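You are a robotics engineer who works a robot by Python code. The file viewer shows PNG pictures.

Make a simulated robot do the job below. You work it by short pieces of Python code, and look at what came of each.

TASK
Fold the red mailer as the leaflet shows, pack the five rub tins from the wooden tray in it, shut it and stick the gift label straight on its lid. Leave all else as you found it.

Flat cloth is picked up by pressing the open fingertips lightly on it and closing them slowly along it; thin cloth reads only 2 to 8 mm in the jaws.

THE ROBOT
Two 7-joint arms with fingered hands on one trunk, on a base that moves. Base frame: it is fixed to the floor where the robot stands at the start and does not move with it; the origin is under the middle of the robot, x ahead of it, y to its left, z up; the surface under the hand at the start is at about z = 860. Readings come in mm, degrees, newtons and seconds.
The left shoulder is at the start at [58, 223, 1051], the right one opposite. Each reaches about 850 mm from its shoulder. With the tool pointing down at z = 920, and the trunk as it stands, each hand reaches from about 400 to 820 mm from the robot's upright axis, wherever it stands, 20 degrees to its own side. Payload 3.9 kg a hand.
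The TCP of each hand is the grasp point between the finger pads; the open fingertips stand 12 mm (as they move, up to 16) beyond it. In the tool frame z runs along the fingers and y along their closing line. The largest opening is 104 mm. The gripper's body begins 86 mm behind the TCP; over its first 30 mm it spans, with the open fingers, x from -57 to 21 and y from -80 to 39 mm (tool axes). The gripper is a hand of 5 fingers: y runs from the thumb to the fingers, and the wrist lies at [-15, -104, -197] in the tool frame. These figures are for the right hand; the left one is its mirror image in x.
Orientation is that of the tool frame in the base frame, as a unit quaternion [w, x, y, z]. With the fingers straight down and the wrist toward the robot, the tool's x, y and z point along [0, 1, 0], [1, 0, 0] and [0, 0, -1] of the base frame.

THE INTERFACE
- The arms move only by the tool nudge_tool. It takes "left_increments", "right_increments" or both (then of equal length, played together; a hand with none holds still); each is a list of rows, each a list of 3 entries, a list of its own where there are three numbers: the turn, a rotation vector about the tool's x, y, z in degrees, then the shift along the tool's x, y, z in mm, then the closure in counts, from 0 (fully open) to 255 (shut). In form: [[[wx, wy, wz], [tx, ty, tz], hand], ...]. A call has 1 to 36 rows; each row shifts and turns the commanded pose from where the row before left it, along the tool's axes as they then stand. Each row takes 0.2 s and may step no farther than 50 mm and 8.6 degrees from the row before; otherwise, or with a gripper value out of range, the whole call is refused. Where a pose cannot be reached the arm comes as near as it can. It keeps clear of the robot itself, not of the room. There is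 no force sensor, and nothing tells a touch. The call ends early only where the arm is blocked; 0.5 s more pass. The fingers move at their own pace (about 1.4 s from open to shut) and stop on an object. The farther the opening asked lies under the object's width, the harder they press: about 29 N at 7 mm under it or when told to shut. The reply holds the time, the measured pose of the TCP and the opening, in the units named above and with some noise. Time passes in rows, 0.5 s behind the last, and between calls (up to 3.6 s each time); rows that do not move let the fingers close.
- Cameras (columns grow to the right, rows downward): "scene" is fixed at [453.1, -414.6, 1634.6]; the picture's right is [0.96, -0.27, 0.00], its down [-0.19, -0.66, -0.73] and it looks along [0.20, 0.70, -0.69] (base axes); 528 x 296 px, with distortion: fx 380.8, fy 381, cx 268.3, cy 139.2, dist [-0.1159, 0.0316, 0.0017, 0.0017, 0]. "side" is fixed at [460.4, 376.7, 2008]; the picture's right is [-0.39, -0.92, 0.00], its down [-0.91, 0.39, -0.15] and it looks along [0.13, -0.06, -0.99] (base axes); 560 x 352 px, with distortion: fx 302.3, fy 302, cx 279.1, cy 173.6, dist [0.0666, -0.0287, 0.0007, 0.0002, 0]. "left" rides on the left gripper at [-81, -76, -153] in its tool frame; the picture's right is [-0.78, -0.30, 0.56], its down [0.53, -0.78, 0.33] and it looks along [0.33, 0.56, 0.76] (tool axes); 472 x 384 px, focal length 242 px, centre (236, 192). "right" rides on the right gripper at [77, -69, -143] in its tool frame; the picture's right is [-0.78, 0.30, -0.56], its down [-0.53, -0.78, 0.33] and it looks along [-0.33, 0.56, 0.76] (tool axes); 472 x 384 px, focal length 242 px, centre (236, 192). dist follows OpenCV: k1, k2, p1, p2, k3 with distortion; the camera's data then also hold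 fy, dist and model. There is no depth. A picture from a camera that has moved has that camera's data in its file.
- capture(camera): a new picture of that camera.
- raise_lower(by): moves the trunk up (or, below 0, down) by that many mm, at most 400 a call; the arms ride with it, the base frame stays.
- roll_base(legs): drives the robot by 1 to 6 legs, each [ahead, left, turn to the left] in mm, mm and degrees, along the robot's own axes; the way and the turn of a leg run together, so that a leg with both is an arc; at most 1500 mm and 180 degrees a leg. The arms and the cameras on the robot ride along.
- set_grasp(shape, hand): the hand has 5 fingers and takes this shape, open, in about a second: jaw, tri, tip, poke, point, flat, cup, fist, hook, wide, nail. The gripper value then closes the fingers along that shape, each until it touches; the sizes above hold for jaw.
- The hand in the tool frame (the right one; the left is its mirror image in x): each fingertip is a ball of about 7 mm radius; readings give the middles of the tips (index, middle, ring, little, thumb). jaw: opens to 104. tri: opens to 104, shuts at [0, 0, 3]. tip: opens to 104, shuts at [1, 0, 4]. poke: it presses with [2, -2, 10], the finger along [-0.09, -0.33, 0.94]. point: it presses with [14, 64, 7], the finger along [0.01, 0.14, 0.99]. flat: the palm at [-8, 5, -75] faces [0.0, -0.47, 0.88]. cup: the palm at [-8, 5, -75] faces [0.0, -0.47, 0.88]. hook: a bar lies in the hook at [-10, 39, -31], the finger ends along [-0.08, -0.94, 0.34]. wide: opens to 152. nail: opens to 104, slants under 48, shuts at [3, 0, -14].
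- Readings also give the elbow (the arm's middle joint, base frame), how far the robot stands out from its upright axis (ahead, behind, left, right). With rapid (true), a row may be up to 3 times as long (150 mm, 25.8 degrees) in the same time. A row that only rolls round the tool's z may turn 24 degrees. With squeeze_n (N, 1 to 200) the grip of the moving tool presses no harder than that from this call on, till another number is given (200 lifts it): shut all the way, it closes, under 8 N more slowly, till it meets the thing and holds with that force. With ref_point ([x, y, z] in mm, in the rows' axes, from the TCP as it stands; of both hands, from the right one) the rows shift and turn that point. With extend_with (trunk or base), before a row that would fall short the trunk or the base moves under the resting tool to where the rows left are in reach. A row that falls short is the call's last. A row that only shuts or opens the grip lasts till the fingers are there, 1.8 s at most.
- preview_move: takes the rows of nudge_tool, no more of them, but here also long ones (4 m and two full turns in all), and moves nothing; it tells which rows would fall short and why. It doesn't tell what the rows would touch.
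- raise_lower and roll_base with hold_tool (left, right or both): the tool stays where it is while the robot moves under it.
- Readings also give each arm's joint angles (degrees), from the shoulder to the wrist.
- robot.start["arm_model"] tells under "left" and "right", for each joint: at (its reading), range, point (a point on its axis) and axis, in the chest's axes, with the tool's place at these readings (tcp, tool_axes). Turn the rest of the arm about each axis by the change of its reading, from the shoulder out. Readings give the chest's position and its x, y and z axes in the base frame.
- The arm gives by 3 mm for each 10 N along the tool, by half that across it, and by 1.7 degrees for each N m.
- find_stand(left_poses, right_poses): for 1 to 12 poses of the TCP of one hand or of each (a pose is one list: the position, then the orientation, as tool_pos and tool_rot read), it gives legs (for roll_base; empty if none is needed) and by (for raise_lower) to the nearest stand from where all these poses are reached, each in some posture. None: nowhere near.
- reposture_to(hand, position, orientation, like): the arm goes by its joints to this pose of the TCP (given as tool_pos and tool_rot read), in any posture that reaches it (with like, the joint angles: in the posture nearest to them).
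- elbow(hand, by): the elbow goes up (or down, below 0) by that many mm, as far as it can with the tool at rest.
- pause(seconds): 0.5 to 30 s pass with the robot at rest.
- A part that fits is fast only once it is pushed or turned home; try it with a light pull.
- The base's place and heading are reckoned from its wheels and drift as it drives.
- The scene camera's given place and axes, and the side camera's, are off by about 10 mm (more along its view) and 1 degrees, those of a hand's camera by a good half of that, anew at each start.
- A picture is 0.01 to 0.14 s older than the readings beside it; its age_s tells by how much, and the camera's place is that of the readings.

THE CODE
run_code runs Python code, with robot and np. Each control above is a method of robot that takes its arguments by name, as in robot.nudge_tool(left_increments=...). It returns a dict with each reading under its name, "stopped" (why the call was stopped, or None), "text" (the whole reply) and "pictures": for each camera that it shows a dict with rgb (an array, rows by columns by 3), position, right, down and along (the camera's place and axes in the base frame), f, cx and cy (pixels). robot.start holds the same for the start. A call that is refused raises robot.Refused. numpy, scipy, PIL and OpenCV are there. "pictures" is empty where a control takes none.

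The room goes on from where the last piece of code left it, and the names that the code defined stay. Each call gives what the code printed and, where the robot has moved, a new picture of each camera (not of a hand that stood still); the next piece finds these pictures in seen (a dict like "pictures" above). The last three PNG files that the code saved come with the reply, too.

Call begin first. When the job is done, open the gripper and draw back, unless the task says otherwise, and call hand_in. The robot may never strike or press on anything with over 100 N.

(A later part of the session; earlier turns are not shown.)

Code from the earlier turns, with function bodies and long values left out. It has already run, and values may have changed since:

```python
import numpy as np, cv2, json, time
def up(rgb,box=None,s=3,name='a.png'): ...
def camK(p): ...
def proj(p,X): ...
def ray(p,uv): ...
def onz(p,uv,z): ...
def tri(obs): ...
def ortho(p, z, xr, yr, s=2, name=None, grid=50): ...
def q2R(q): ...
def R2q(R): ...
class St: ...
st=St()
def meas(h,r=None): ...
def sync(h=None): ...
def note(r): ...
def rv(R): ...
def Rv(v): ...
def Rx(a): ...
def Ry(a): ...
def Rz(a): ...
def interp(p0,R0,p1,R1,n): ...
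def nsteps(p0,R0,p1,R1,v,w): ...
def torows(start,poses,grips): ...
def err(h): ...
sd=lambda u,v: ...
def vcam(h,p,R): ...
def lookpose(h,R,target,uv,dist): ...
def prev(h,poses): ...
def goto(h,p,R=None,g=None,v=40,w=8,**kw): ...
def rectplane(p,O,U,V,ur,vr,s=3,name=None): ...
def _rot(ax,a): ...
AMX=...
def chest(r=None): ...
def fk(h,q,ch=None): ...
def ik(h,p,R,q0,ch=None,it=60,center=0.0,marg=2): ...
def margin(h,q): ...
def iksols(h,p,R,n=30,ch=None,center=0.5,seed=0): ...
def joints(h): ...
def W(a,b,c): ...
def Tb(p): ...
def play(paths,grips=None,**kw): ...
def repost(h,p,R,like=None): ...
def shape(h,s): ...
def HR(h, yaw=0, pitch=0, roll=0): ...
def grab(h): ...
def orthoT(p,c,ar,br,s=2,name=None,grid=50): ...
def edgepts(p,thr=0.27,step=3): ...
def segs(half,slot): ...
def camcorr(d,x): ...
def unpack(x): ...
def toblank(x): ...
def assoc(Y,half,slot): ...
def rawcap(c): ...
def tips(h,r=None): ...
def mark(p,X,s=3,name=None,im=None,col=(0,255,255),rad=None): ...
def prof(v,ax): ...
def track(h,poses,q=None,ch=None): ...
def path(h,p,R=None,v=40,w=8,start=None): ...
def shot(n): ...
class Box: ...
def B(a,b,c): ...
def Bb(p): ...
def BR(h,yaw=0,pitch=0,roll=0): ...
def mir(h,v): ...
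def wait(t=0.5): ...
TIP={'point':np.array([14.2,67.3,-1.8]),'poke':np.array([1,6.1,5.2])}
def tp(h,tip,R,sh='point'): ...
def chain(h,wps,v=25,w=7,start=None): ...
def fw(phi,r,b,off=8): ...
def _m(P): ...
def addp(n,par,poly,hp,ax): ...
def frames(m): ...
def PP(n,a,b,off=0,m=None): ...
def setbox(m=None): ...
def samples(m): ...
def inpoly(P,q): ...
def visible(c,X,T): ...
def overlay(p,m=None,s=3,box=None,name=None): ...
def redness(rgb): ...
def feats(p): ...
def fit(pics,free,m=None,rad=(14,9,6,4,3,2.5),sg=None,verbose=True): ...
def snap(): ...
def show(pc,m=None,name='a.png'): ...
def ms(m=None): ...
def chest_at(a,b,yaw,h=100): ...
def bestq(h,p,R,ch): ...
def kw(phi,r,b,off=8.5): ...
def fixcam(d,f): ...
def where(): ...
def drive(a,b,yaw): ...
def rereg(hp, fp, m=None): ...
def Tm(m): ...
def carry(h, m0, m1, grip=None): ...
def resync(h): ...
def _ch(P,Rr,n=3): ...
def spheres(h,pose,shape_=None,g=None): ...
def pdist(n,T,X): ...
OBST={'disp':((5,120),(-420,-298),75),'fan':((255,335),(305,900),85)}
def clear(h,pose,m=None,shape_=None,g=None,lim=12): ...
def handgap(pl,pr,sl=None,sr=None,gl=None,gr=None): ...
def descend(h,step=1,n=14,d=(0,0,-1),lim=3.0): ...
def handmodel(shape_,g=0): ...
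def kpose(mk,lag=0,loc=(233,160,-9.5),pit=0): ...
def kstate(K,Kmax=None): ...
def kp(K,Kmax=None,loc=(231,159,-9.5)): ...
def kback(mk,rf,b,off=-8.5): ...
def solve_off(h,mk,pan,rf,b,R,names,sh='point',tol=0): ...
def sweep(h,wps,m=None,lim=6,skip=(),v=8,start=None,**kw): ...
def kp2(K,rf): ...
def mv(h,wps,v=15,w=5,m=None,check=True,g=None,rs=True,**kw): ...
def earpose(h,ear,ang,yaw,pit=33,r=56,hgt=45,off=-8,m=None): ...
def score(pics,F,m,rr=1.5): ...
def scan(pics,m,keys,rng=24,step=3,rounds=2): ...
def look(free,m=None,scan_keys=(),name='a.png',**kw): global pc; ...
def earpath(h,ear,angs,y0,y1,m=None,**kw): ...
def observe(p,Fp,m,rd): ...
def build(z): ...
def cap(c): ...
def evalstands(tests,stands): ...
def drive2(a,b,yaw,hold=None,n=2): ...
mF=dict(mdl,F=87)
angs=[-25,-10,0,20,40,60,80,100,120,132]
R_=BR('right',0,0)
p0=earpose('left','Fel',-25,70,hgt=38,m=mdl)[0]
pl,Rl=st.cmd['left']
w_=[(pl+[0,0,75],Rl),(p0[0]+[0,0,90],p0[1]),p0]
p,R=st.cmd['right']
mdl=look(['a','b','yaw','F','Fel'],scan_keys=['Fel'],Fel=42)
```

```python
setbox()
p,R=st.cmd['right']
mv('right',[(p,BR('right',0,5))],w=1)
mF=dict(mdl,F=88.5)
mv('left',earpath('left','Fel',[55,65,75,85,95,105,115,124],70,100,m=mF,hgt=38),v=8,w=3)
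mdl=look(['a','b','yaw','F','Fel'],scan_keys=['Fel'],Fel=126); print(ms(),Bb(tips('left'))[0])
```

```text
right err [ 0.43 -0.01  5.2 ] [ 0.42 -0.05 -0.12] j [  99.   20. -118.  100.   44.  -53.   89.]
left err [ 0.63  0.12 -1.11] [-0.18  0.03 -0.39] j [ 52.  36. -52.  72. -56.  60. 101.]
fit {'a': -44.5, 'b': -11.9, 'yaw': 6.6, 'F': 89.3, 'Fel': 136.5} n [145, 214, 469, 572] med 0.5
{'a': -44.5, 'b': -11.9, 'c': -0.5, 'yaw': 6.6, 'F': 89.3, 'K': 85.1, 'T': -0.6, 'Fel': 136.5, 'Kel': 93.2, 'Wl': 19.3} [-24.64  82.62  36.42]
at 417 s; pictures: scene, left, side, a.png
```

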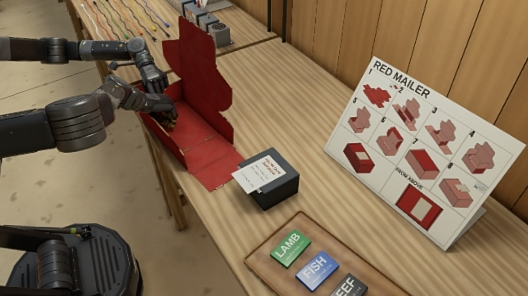

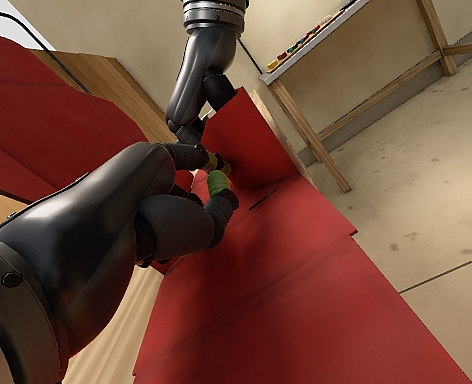

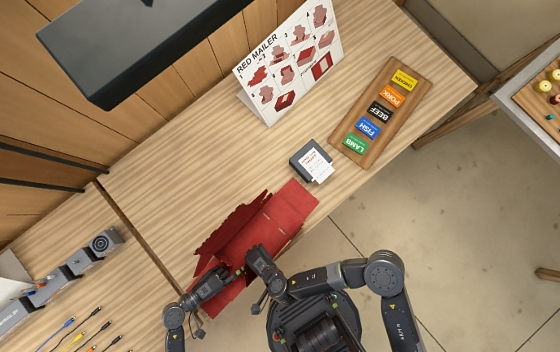

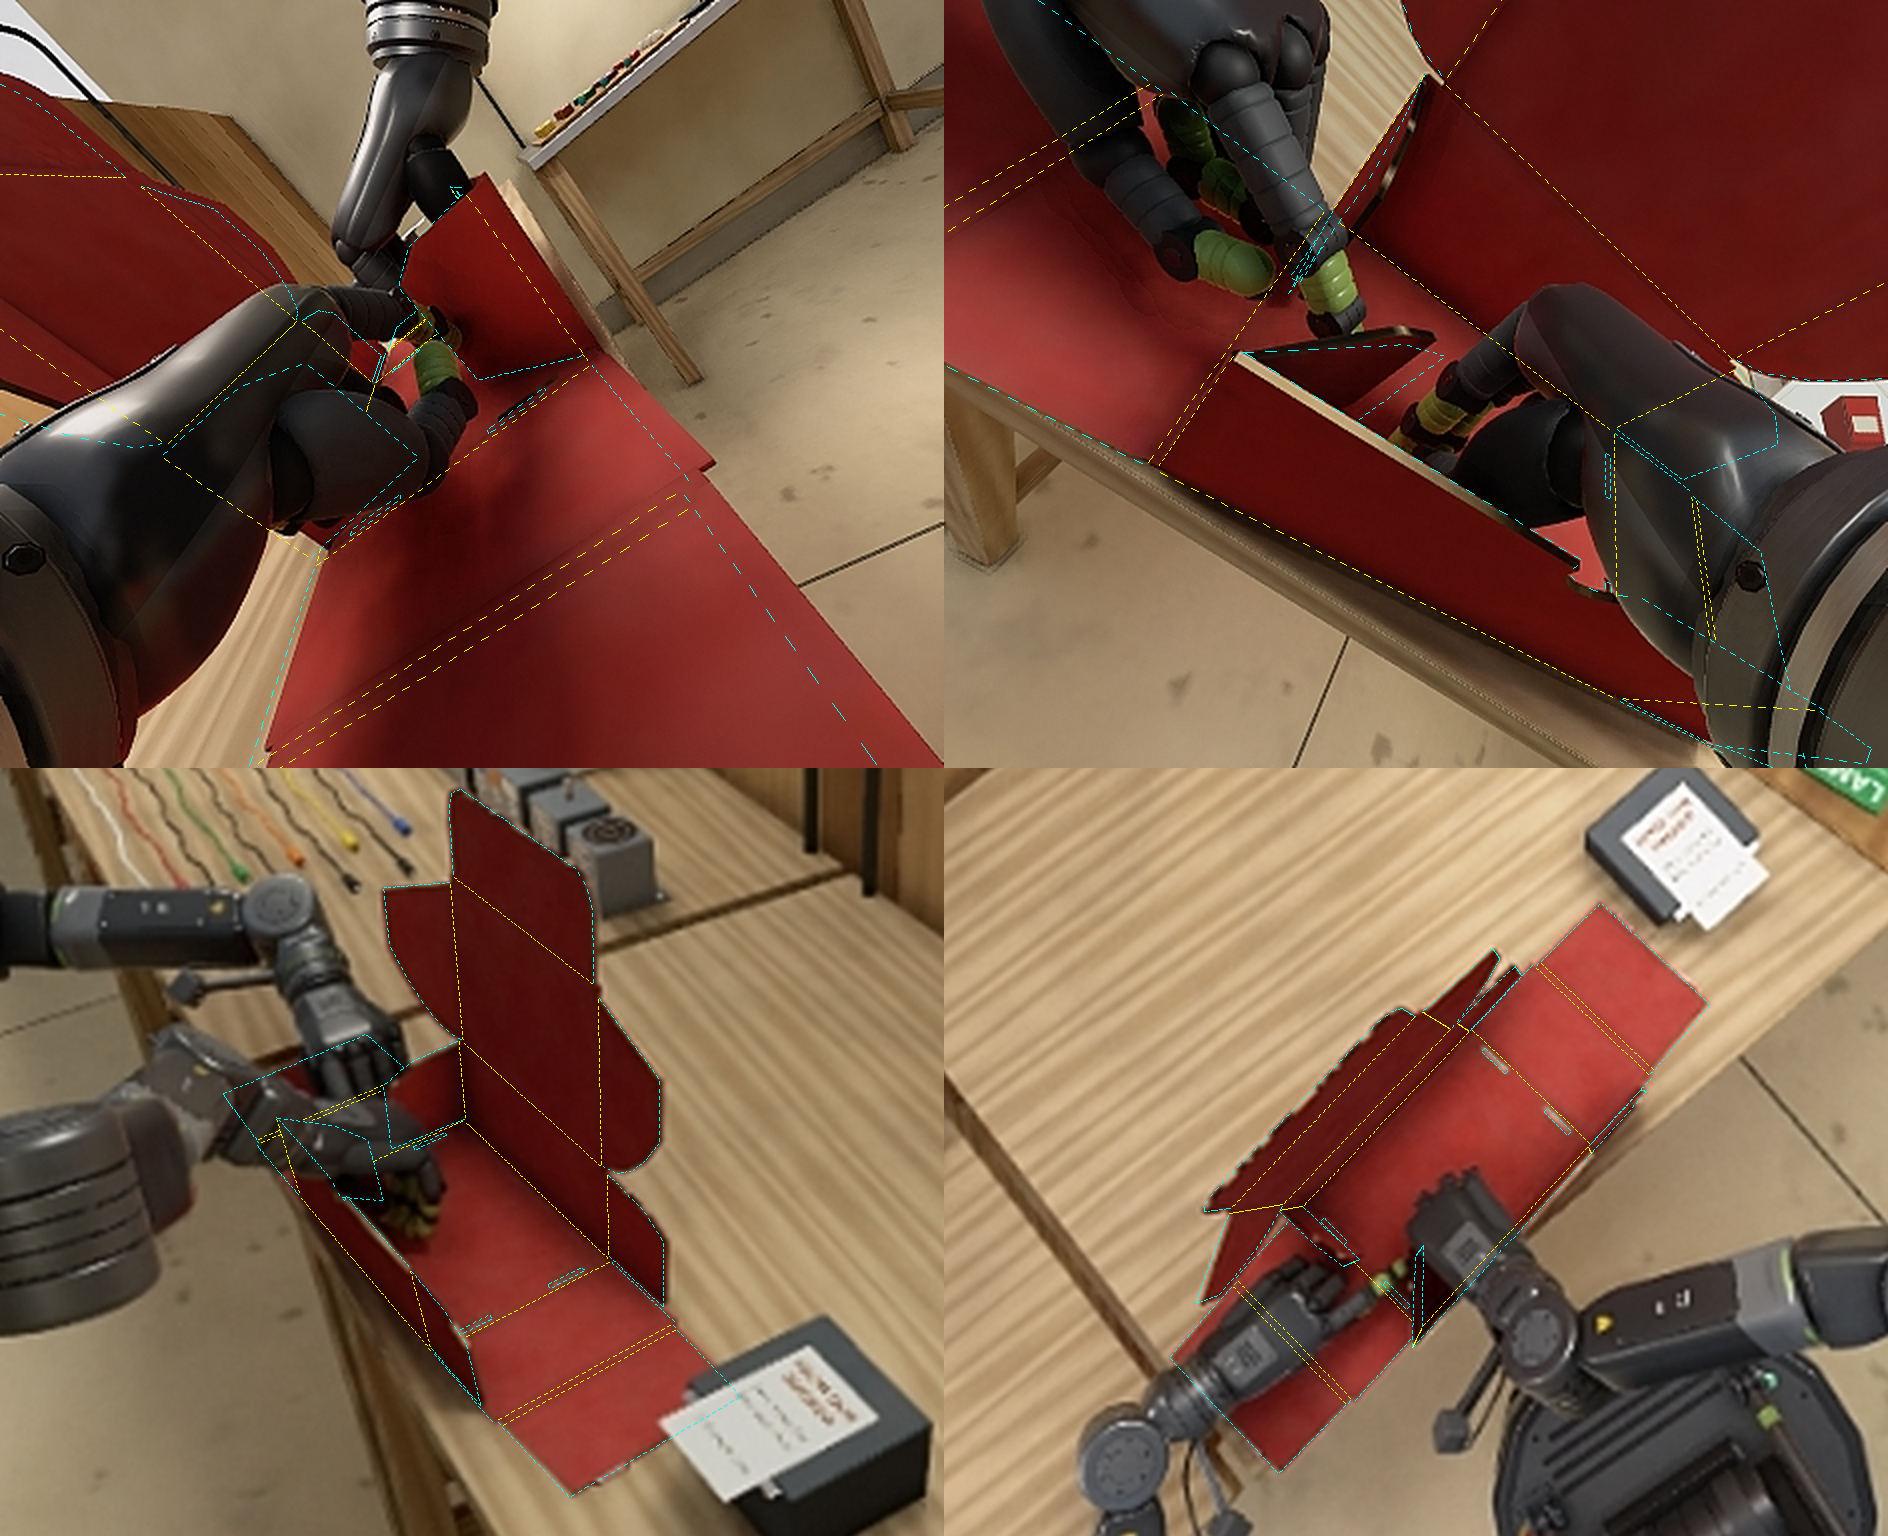

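```python
mdl.update(a=-45.3,b=-14,yaw=7); setbox()
w_=earpath('left','Fel',[115,105,95,85],70,100,m=mF,hgt=38)+[tp('left',B(-10,190,70),BR('left',80,33))]
mv('left',w_,v=10,w=3)
mdl=look(['a','b','yaw','F','Fel','Kel','K'],scan_keys=['Fel'],Fel=95); print(ms(),Bb(tips('left'))[0])
```

```text
left err [ 0.31 -1.09  0.21] [-0.16  0.15  0.05] j [ 40.  59. -45.  94. -53.  43. 111.]
fit {'a': -45.3, 'b': -12.4, 'yaw': 6.7, 'F': 88.5, 'Fel': 90.4, 'Kel': 96.5, 'K': 85.5} n [407, 269, 514, 602] med 0.5
{'a': -45.3, 'b': -12.4, 'c': -0.5, 'yaw': 6.7, 'F': 88.5, 'K': 85.5, 'T': -0.6, 'Fel': 90.4, 'Kel': 96.5, 'Wl': 19.3} [-10.04 189.12  70.06]
at 421 s; pictures: scene, left, side, a.png
```

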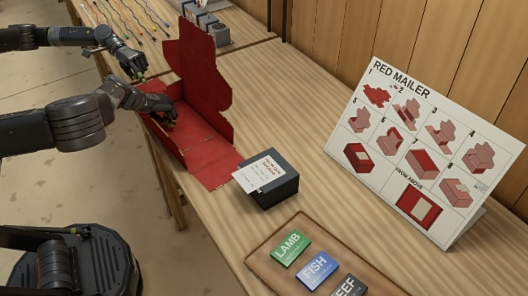

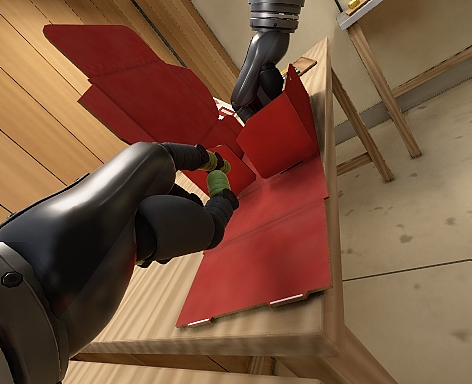

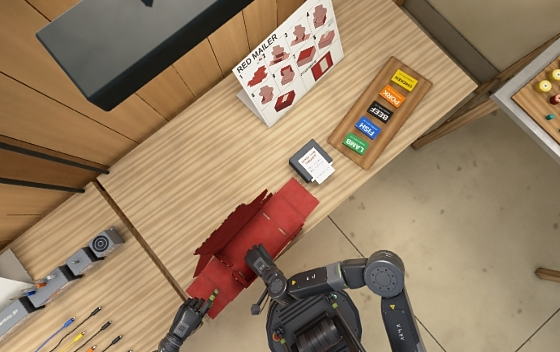

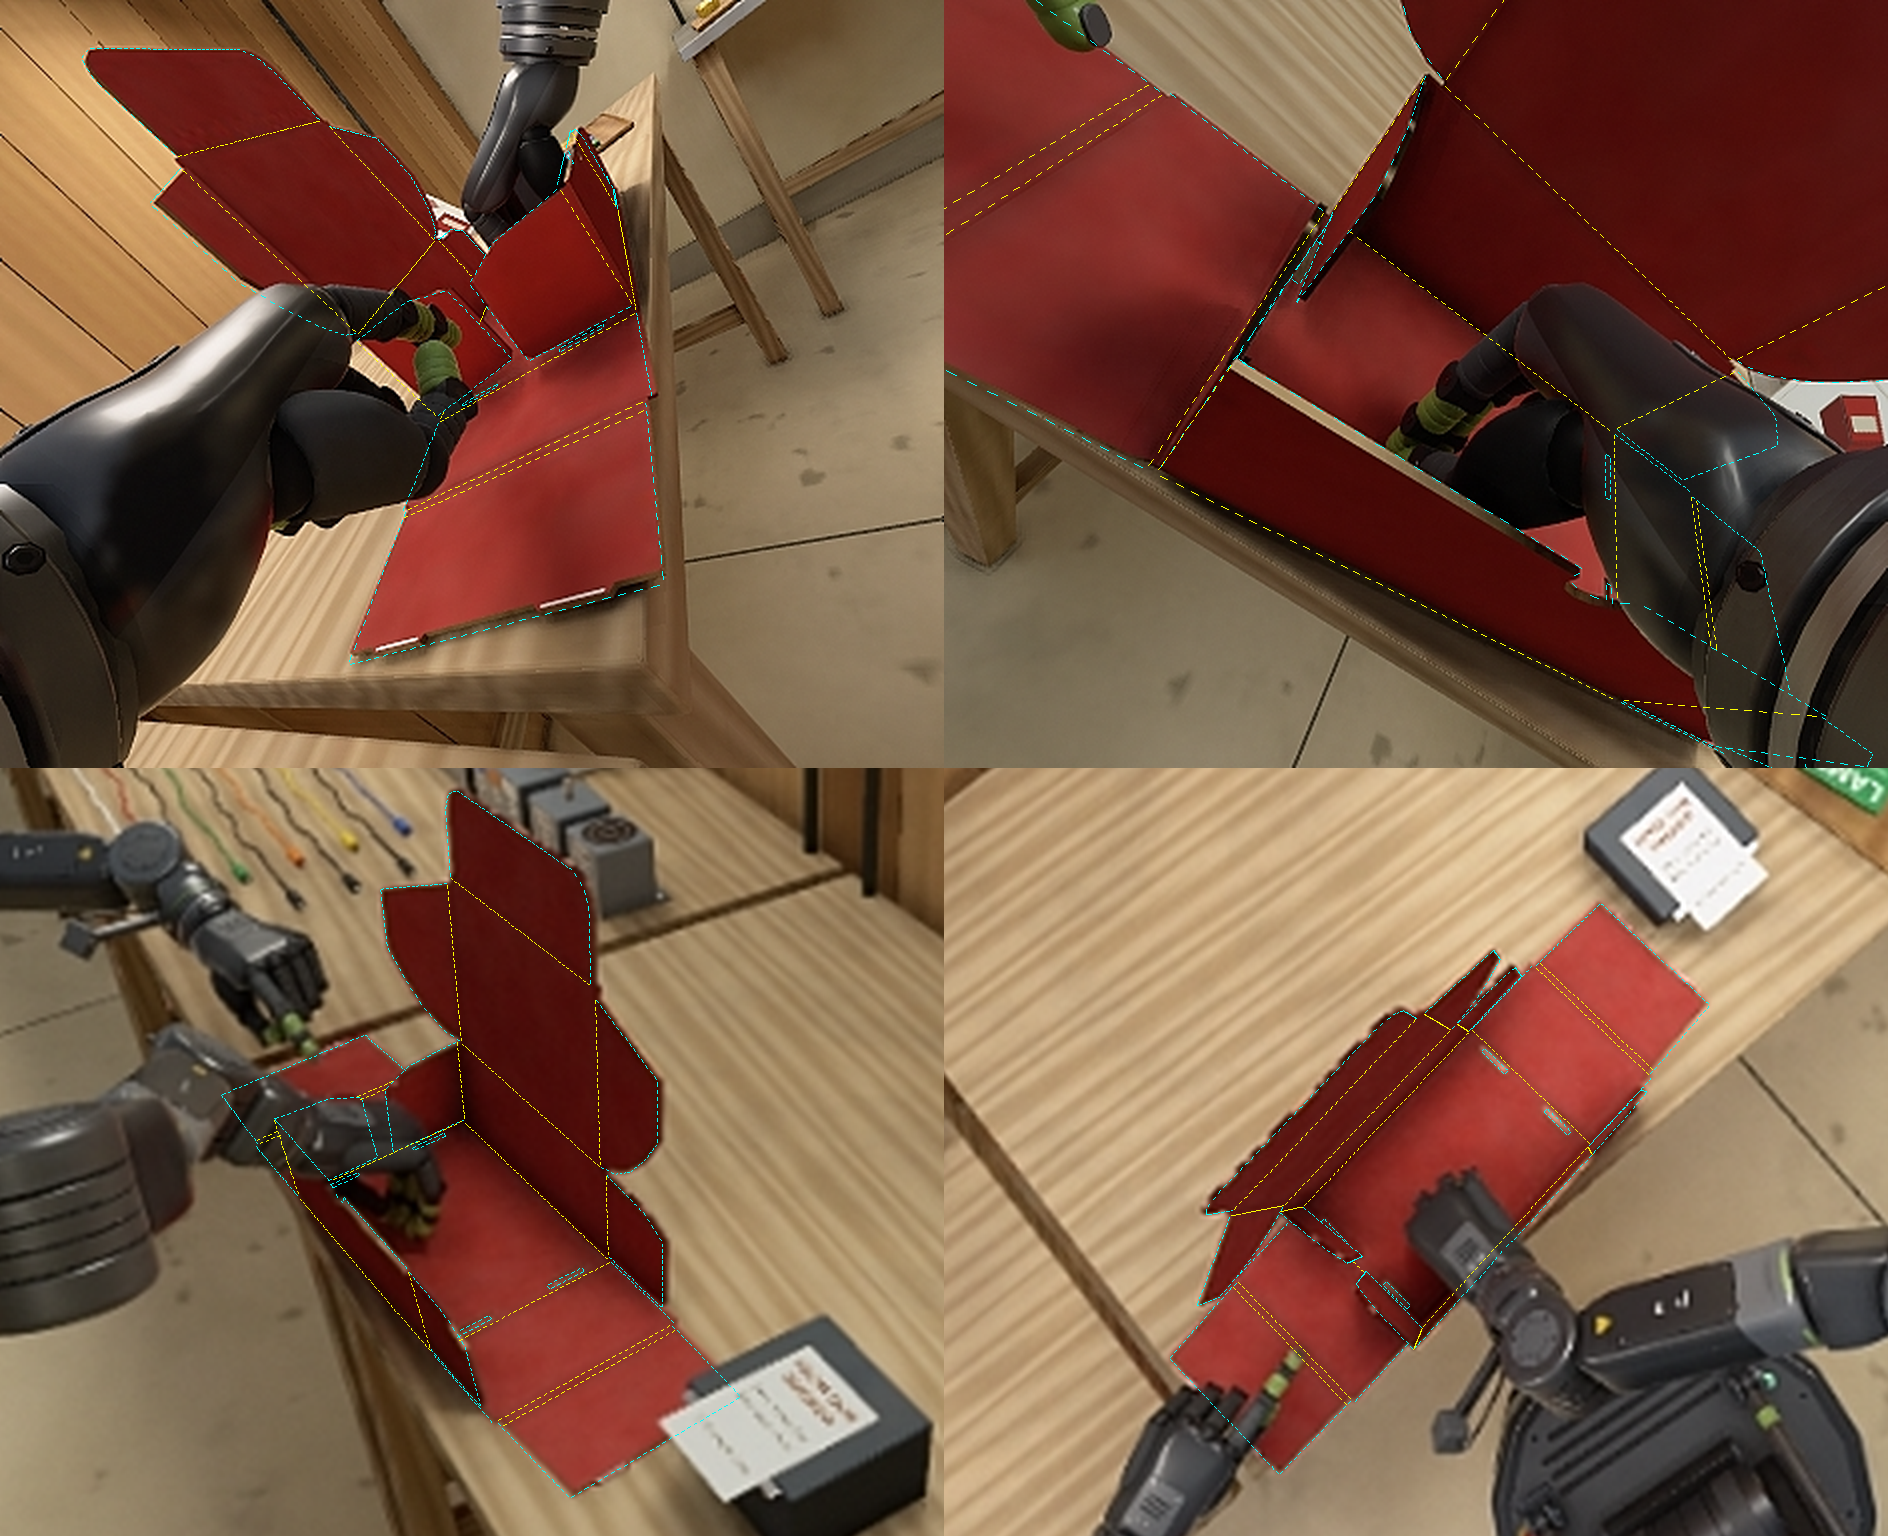

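```python
setbox()
mv('left',[tp('left',B(-40,230,130),BR('left',60,25))],v=20,w=4)
p,R=st.cmd['right']
mv('right',[(p,BR('right',0,0))],w=2)
mv('right',[(B(-30,30,20),BR('right',0,0)),(B(-28,-20,20),BR('right',0,0))],v=8)
mv('right',[(B(-68,-20,20),BR('right',0,0))],v=4)
mdl=look(['a','b','yaw','F','Fel','Kel','K'],scan_keys=['a','yaw','b'],a=-72); print(ms())
```

```text
left err [-0.24  1.23 -0.18] [ 0.03 -0.15  0.  ] j [ 49.  82. -55. 123. -88.  24. 167.]
right err [ 1.63 -0.01  6.  ] [ 0.29 -0.6  -0.02] j [ 102.   19. -117.   98.   54.  -52.   83.]
right err [ 0.35 -0.55  0.  ] [-0.16 -0.03  0.14] j [ 103.   26. -118.   98.   56.  -49.   76.]
right err [-0.19 -0.02  0.3 ] [-0.16 -0.03  0.14] j [ 106.   30. -119.  108.   53.  -52.   82.]
fit {'a': -63.5, 'b': -17.6, 'yaw': 5.8, 'F': 81.6, 'Fel': 87.2, 'Kel': 95.4, 'K': 86.7} n [550, 293, 522, 569] med 0.5
{'a': -63.5, 'b': -17.6, 'c': -0.5, 'yaw': 5.8, 'F': 81.6, 'K': 86.7, 'T': -0.6, 'Fel': 87.2, 'Kel': 95.4, 'Wl': 19.3}
at 428 s; pictures: scene, right, left, side, a.png
```

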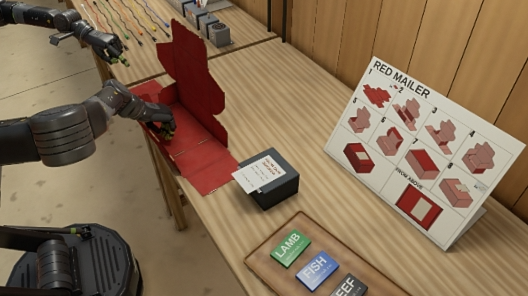

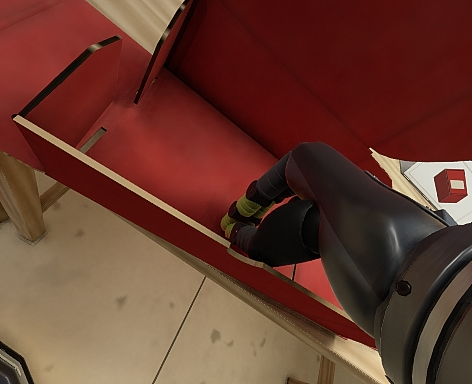

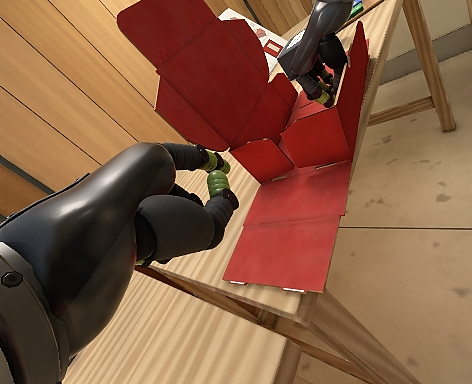

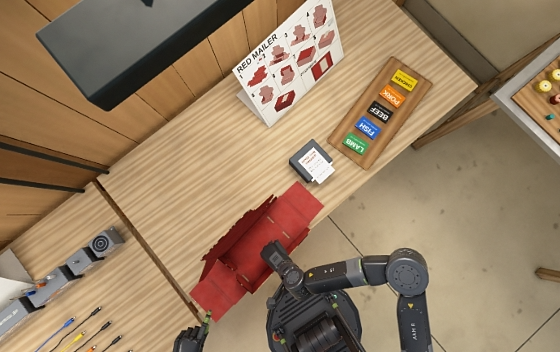

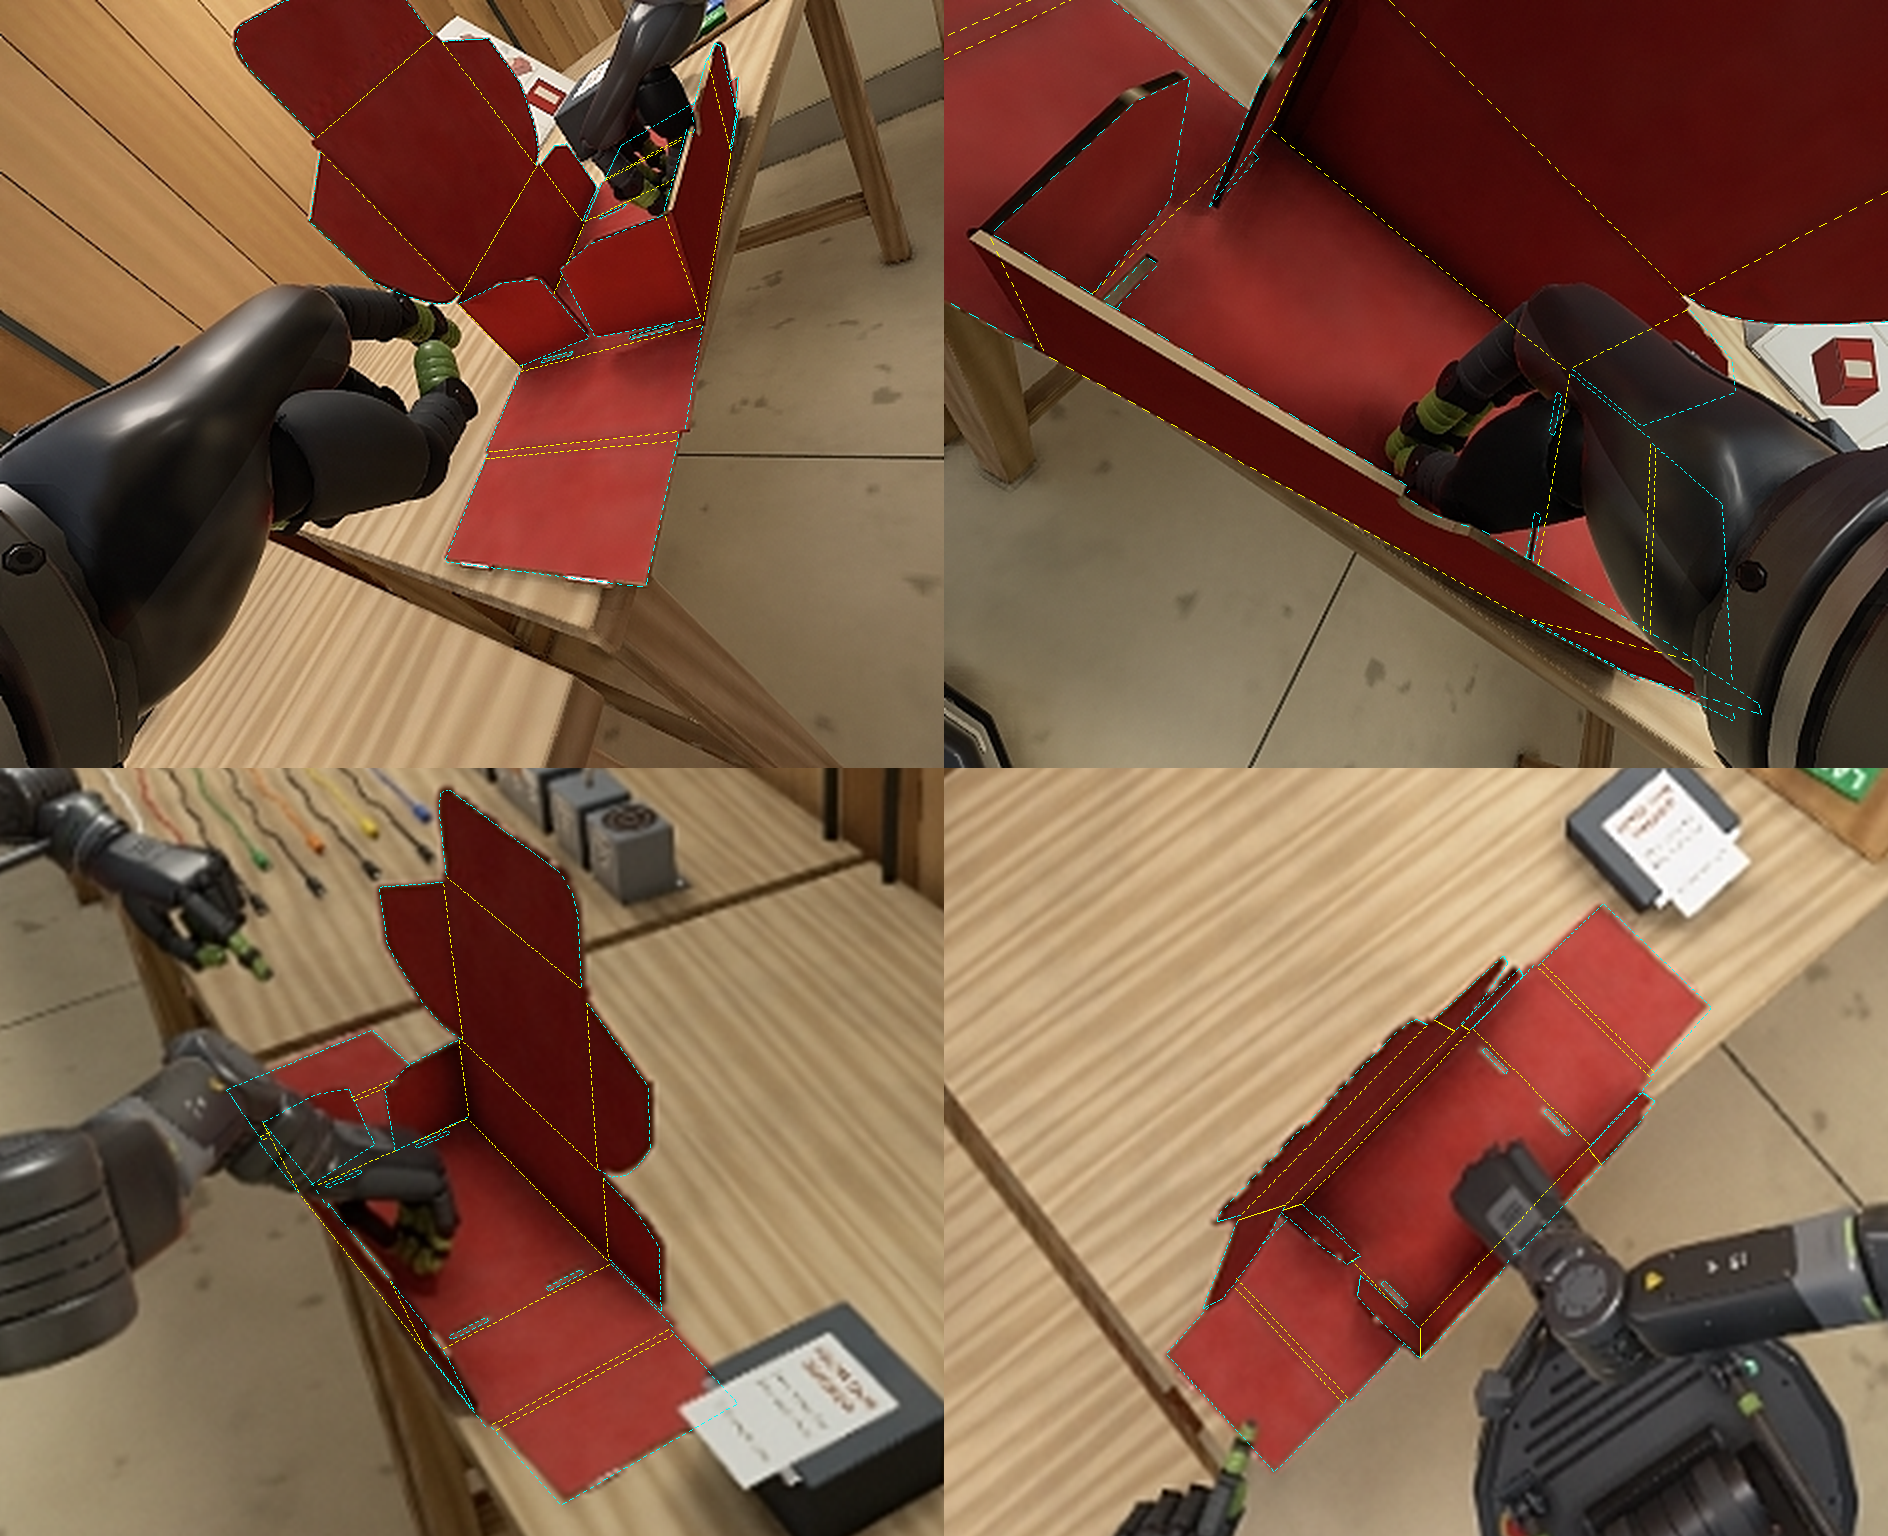

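```python
mv('right',[(B(-76,-20,20),BR('right',0,0))],v=4)
mv('right',[(B(-35,-20,25),BR('right',0,0)),(B(-40,-20,130),BR('right',0,10))],v=12)
mdl=look(['a','b','yaw','F','Fel','Kel','K'],scan_keys=['a','F'],a=-71,F=88); setbox(); print(ms())
tests=[('right',earpose('right','Fer',a,y,hgt=38)[0]) for a,y in [(-25,70),(130,100)]]+[('right',earpose('right','Ker',a,y,hgt=38,pit=26)[0]) for a,y in [(-25,100),(130,70)]]+[('left',(B(-32,-30,8),BR('left',0,3))),('left',(B(47,-25,8),BR('left',0,9)))]
evalstands(tests,[(-540,-200,25),(-520,-250,30),(-560,-200,20),(-600,-150,15),(-600,-100,10),(-550,-280,35),(-620,-120,10)])
```

```text
right err [ 0.71 -0.43  1.3 ] [-0.1   0.06  0.08] j [ 106.   31. -119.  110.   52.  -53.   83.]
right err [-0.51  0.08  1.6 ] [-0.23 -0.09  0.06] j [ 115.   32. -115.  111.   54.  -55.   81.]
fit {'a': -69.2, 'b': -19.2, 'yaw': 5.9, 'F': 81.9, 'Fel': 86.8, 'Kel': 95.6, 'K': 87.5} n [587, 391, 574, 557] med 0.5
{'a': -69.2, 'b': -19.2, 'c': -0.5, 'yaw': 5.9, 'F': 81.9, 'K': 87.5, 'T': -0.6, 'Fel': 86.8, 'Kel': 95.6, 'Wl': 19.3}
(-540, -200, 25) [(12, 132), (49, 93), (29, 50), (34, 110), (36, 106), (35, 91)]
(-520, -250, 30) [(6, 138), (44, 100), (36, 64), (28, 116), (36, 108), (38, 92)]
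(-560, -200, 20) [(18, 126), (44, 83), (23, 25), (42, 102), (36, 106), (39, 91)]
(-600, -150, 15) [(30, 114), (34, 67), None, (55, 89), (35, 98), (34, 83)]
(-600, -100, 10) [(36, 108), (28, 61), None, (60, 84), (31, 98), (34, 84)]
(-550, -280, 35) [(9, 135), (48, 96), (35, 58), (32, 112), (38, 96), (30, 79)]
(-620, -120, 10) [(39, 105), (28, 52), None, (59, 78), (34, 95), (35, 80)]
at 432 s; pictures: scene, right, side, a.png
```

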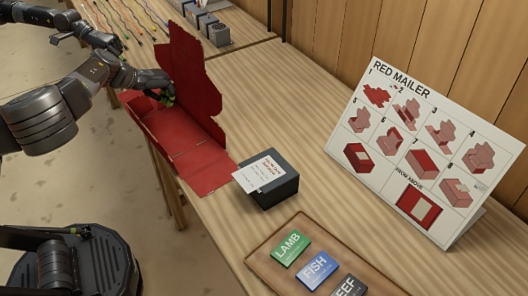

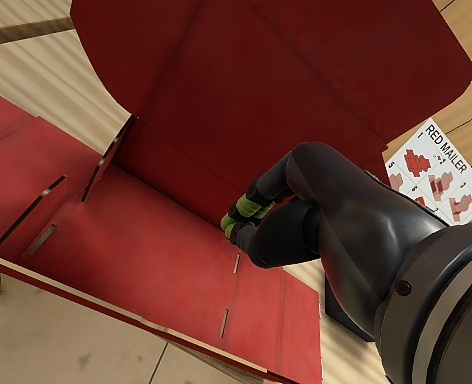

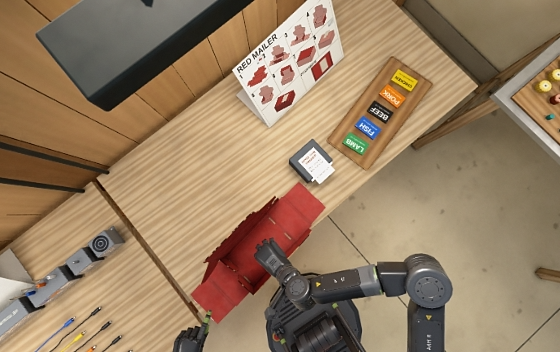

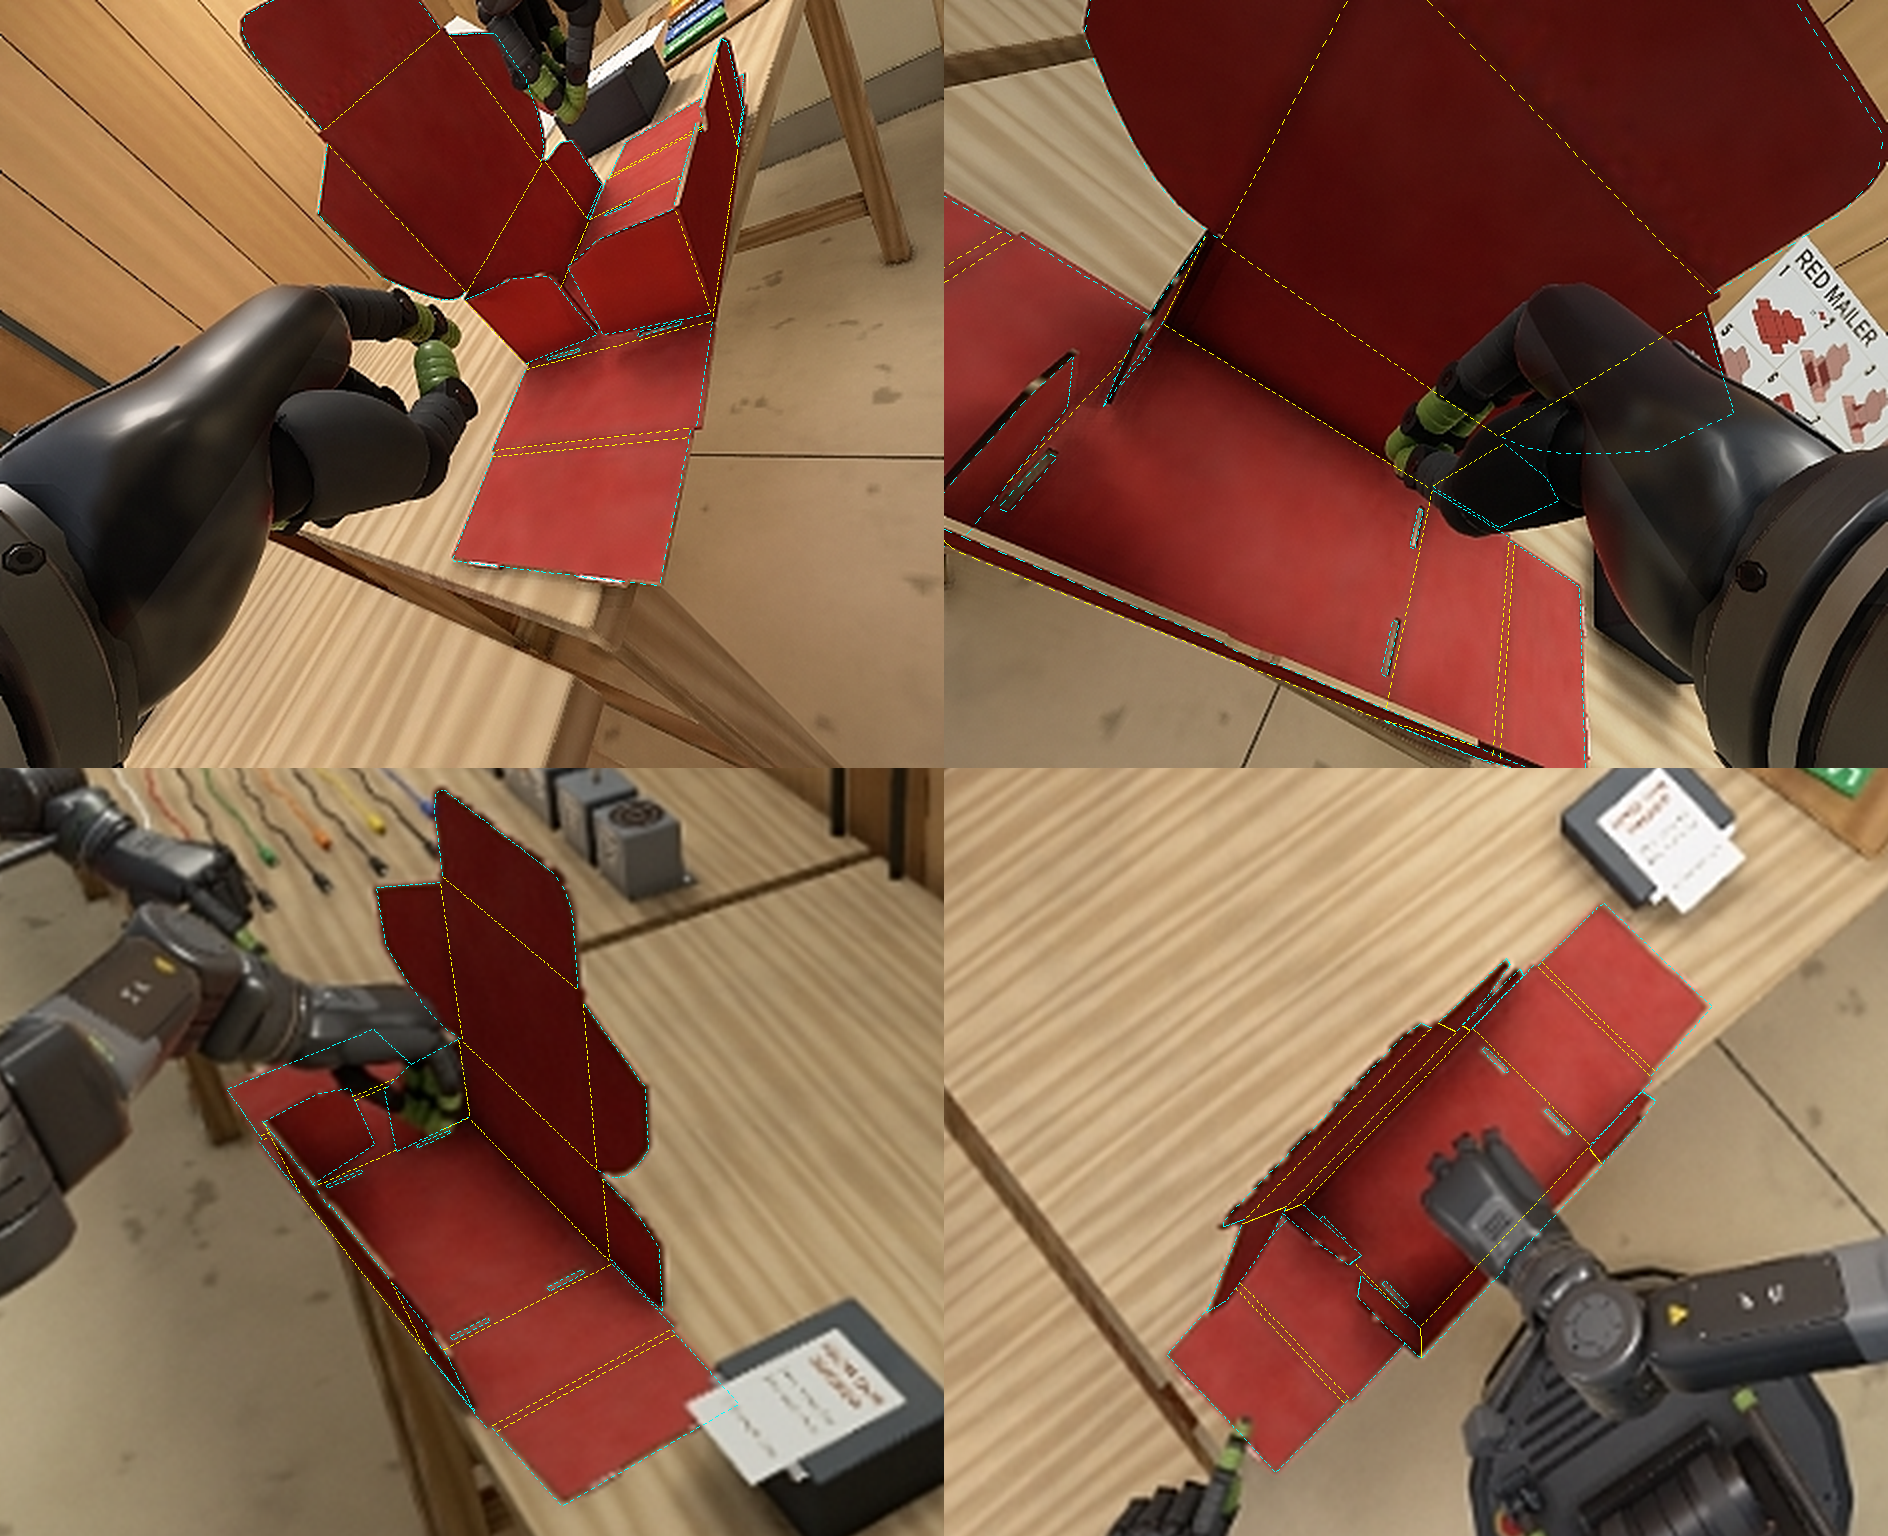

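```python
PRr=(B(-80,-210,170),BR('right',30,20)); PLl=(B(-50,90,170),BR('left',5,10))
print(sweep('right',[PRr],lim=20),sweep('left',[PLl],lim=20))
w0=where(); tgt=(-550,-210,22)
def simdrive(tgt,poses,q0=None,n=6):
    w0=where(); q={h:(joints(h) if q0 is None else q0[h]) for h in poses}
    for t in np.linspace(0,1,n+1):
        s_=w0*(1-t)+np.array(tgt)*t; ch=chest_at(*s_); o=[]
        for h in q:
            q[h],a,b=ik(h,*poses[h],q[h],ch,center=.3,it=50); o.append((h,round(float(a),1),round(margin(h,q[h])),round(q[h][3])))
        print(round(t,2),o)
simdrive(tgt,{'left':PLl,'right':PRr})
mv('right',[PRr],v=25,w=5); mv('left',[PLl],v=25,w=6)
shape('right','point'); shape('left','jaw')
play({'left':[st.cmd['left']]},{'left':255},squeeze_n=200); print(st.last['left_fingertips'])
```

```text
{} {}
0.0 [('left', 104.9, 2, 131), ('right', 0.0, 38, 106)]
0.17 [('left', 93.2, 2, 131), ('right', 0.0, 26, 118)]
0.33 [('left', 80.0, 2, 131), ('right', 0.0, 17, 127)]
0.5 [('left', 65.5, 2, 129), ('right', 0.0, 8, 136)]
0.67 [('left', 50.6, 2, 126), ('right', 1.8, 2, 142)]
0.83 [('left', 35.8, 2, 123), ('right', 20.1, 2, 142)]
1.0 [('left', 21.0, 2, 118), ('right', 32.0, 2, 142)]
right err [-0.42 -0.75 -0.1 ] [ 0.09 -0.19 -0.24] j [ 117.   72. -115.  105.  117.  -32.  -24.]
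Traceback (most recent call last):
  File "code92", line 12, in <module>
    mv('right',[PRr],v=25,w=5); mv('left',[PLl],v=25,w=6)
                                ~~^^^^^^^^^^^^^^^^^^^^^^^
  File "code63", line 9, in mv
    if check and wst>2: raise RuntimeError(f'my IK fails {wst} {q}')
                        ^^^^^^^^^^^^^^^^^^^^^^^^^^^^^^^^^^^^^^^^^^^^
RuntimeError: my IK fails 104.02331743665604 [  30.17  -10.02    7.86  128.98 -162.    103.93  170.  ]
at 434 s; pictures: scene, right, side
```

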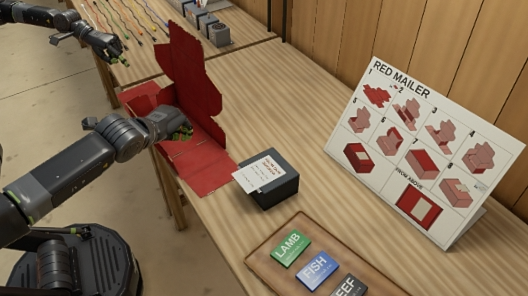

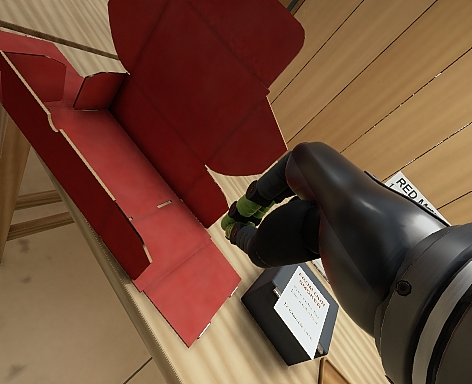

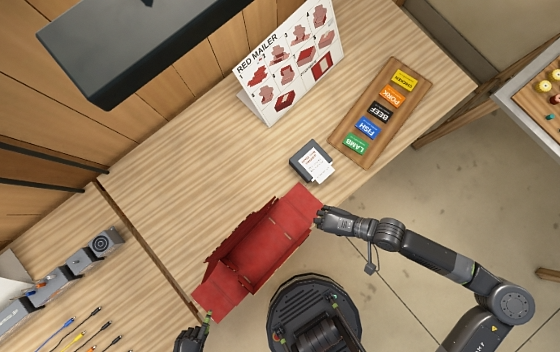

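```python
print(AMX['left']['rng'].T)
drive2(-900,-60,-8,None,1)
# wanted postures at the new stand
ch=chest_at(-550,-210,22)
PLl=(B(-50,-20,150),BR('left',0,10)); PRr=(B(-130,-200,150),BR('right',60,28))
for h,po in [('left',PLl),('right',PRr)]:
    for q in iksols(h,*po,n=25,ch=ch): print(h,q.round(),round(margin(h,q)))
print(joints('left'),joints('right'))
```

```text
[[ -66.  -23. -147.    2. -164. -115. -172.]
 [ 170.  147.  147.  144.  164.  115.  172.]]
stand [-896.65  -57.47   -7.9 ] []
left [ 109.   25. -101.  118. -127.   72.  -93.] 26
left [105.  26. -97. 119.  52. -75.  85.] 25
[ 51.5  82.2 -57.4 123.2 -87.2  24.2 166.5] [ 117.3   72.1 -115.   105.1  116.8  -31.6  -24.3]
at 437 s; pictures: scene, right, left, side
```

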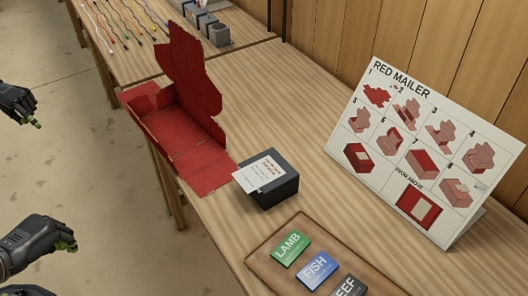

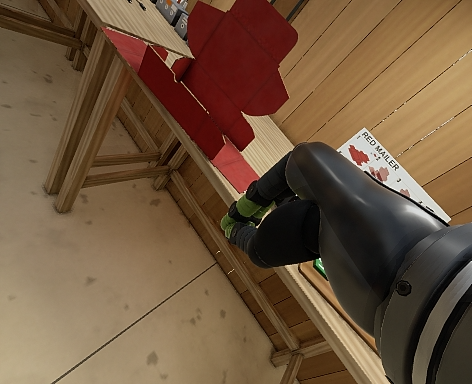

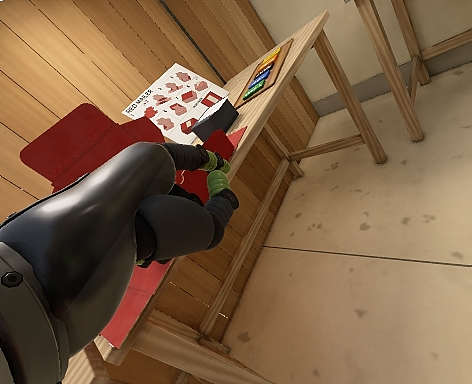

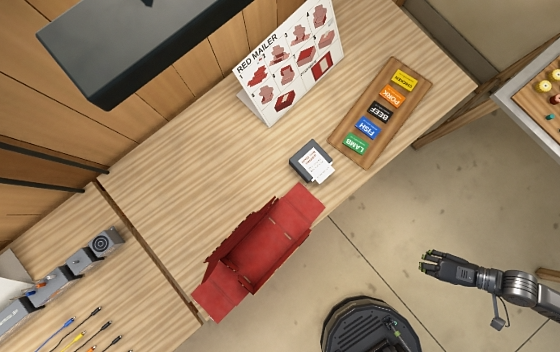

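```python
def rel(stand,pose):
    # pose that, riding along from the present stand to `stand`, ends at `pose`
    w=where(); Q=Rz(w[2]-stand[2]); o1=W(stand[0],stand[1],0); o0=W(w[0],w[1],0)
    return o0+Q@(pose[0]-o1),Q@pose[1]
stand=(-550,-210,22); ch=chest_at(*stand)
PLl=(B(-30,-20,150),BR('left',0,10)); PRr=tp('right',B(-10,-190,150),BR('right',85,26))
for h,po in [('left',PLl),('right',PRr)]:
    for q in iksols(h,*po,n=25,ch=ch): print(h,q.round(),round(margin(h,q)))
    print(h,clear(h,po,shape_='point',lim=30))
mB=dict(mdl,K=82)
for pit in [24,28,33]:
  for a in [-25,0,40,80,130]:
    po,mk=earpose('right','Ker',a,100-30*np.clip(a,0,130)/130,hgt=38,m=mB,pit=pit)
    print(pit,a,clear('right',po,dict(mk,Ker=max(a,0)),shape_='point',lim=10))
```

```text
left [ 108.   24. -101.  114. -127.   70.  -95.] 30
left [104.  25. -97. 114.  52. -73.  82.] 30
left {}
right [ 41.  69. -33. 105. -57.  56. 126.] 39
right [ 53.  73. -50. 105. -50.  51. 121.] 39
right [ 78.  76. -80. 105. -40.  46. 114.] 39
right [ 29.  54.  -9. 105. 107. -71. -46.] 39
right [-38. 120.  16. 105.  13.  38.  71.] 27
right [ -35.  134.    1.  105. -141.  -45. -129.] 13
right [ 126.   -5.  137.  105.  -86. -100. -153.] 10
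right [127.  -4. 139. 105.  92.  98.  27.] 8
right {}
24 -25 {'disp': (6.9, 74)}
24 0 {'Ker': (-1.7, 6), 'disp': (0.2, 40)}
24 40 {'Ker': (-0.4, 9), 'disp': (2.2, 40)}
24 80 {'Ker': (-0.4, 9), 'disp': (18.0, 74)}
24 130 {'Ker': (-0.4, 9)}
28 -25 {'disp': (-4.4, 74)}
28 0 {'Ker': (-1.5, 6), 'disp': (-5.0, 74)}
28 40 {'Ker': (-0.4, 9), 'disp': (-4.5, 40)}
28 80 {'Ker': (-0.4, 9), 'disp': (5.7, 74)}
28 130 {'Ker': (-0.4, 9)}
33 -25 {'disp': (-16.5, 74)}
33 0 {'Ker': (-1.1, 6), 'disp': (-21.5, 74)}
33 40 {'Ker': (-0.4, 9), 'disp': (-16.3, 74)}
33 80 {'Ker': (-0.4, 9), 'disp': (-9.4, 74)}
33 130 {'Ker': (-0.4, 9), 'disp': (20.4, 74)}
at 437 s; pictures: none, as the robot has not moved
```

```python
OBST['label']=((-20,10),(-405,-315),76)
for pit in [14,17,20]:
  for y0,y1 in [(100,70),(90,70)]:
    out={}
    for a in [-22,-10,0,20,40,60,80,100,130]:
        po,mk=earpose('right','Ker',a,y0+(y1-y0)*np.clip(a,0,130)/130,hgt=38,m=mB,pit=pit)
        for k,v in clear('right',po,dict(mk,Ker=max(a,0)),shape_='point',lim=15).items():
            if k not in out or v[0]<out[k][0]: out[k]=v+(a,)
    print(pit,y0,out)
o=orthoT(cap('side'),72,(-120,200),(-520,-200),3,'a.png')
```

```text
14 100 {'disp': (18.6, 41, 20), 'Ker': (-2.5, 5, 0), 'Wr': (12.1, 30, 130)}
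14 90 {'Ker': (-4.6, 5, 0), 'disp': (16.4, 41, 0), 'Wr': (12.1, 30, 130)}
17 100 {'disp': (13.0, 40, 20), 'Ker': (-2.2, 5, 0), 'label': (29.5, 40, 40), 'Wr': (13.8, 30, 130)}
17 90 {'Ker': (-4.5, 5, 0), 'disp': (10.1, 40, 0), 'label': (27.0, 40, 20), 'Wr': (13.8, 30, 130)}
20 100 {'disp': (6.5, 40, 20), 'Ker': (-2.0, 6, 0), 'label': (24.2, 40, 40)}
20 90 {'disp': (3.6, 40, 0), 'Ker': (-4.4, 5, 0), 'label': (21.4, 40, 40)}
at 437 s; pictures: a.png
```

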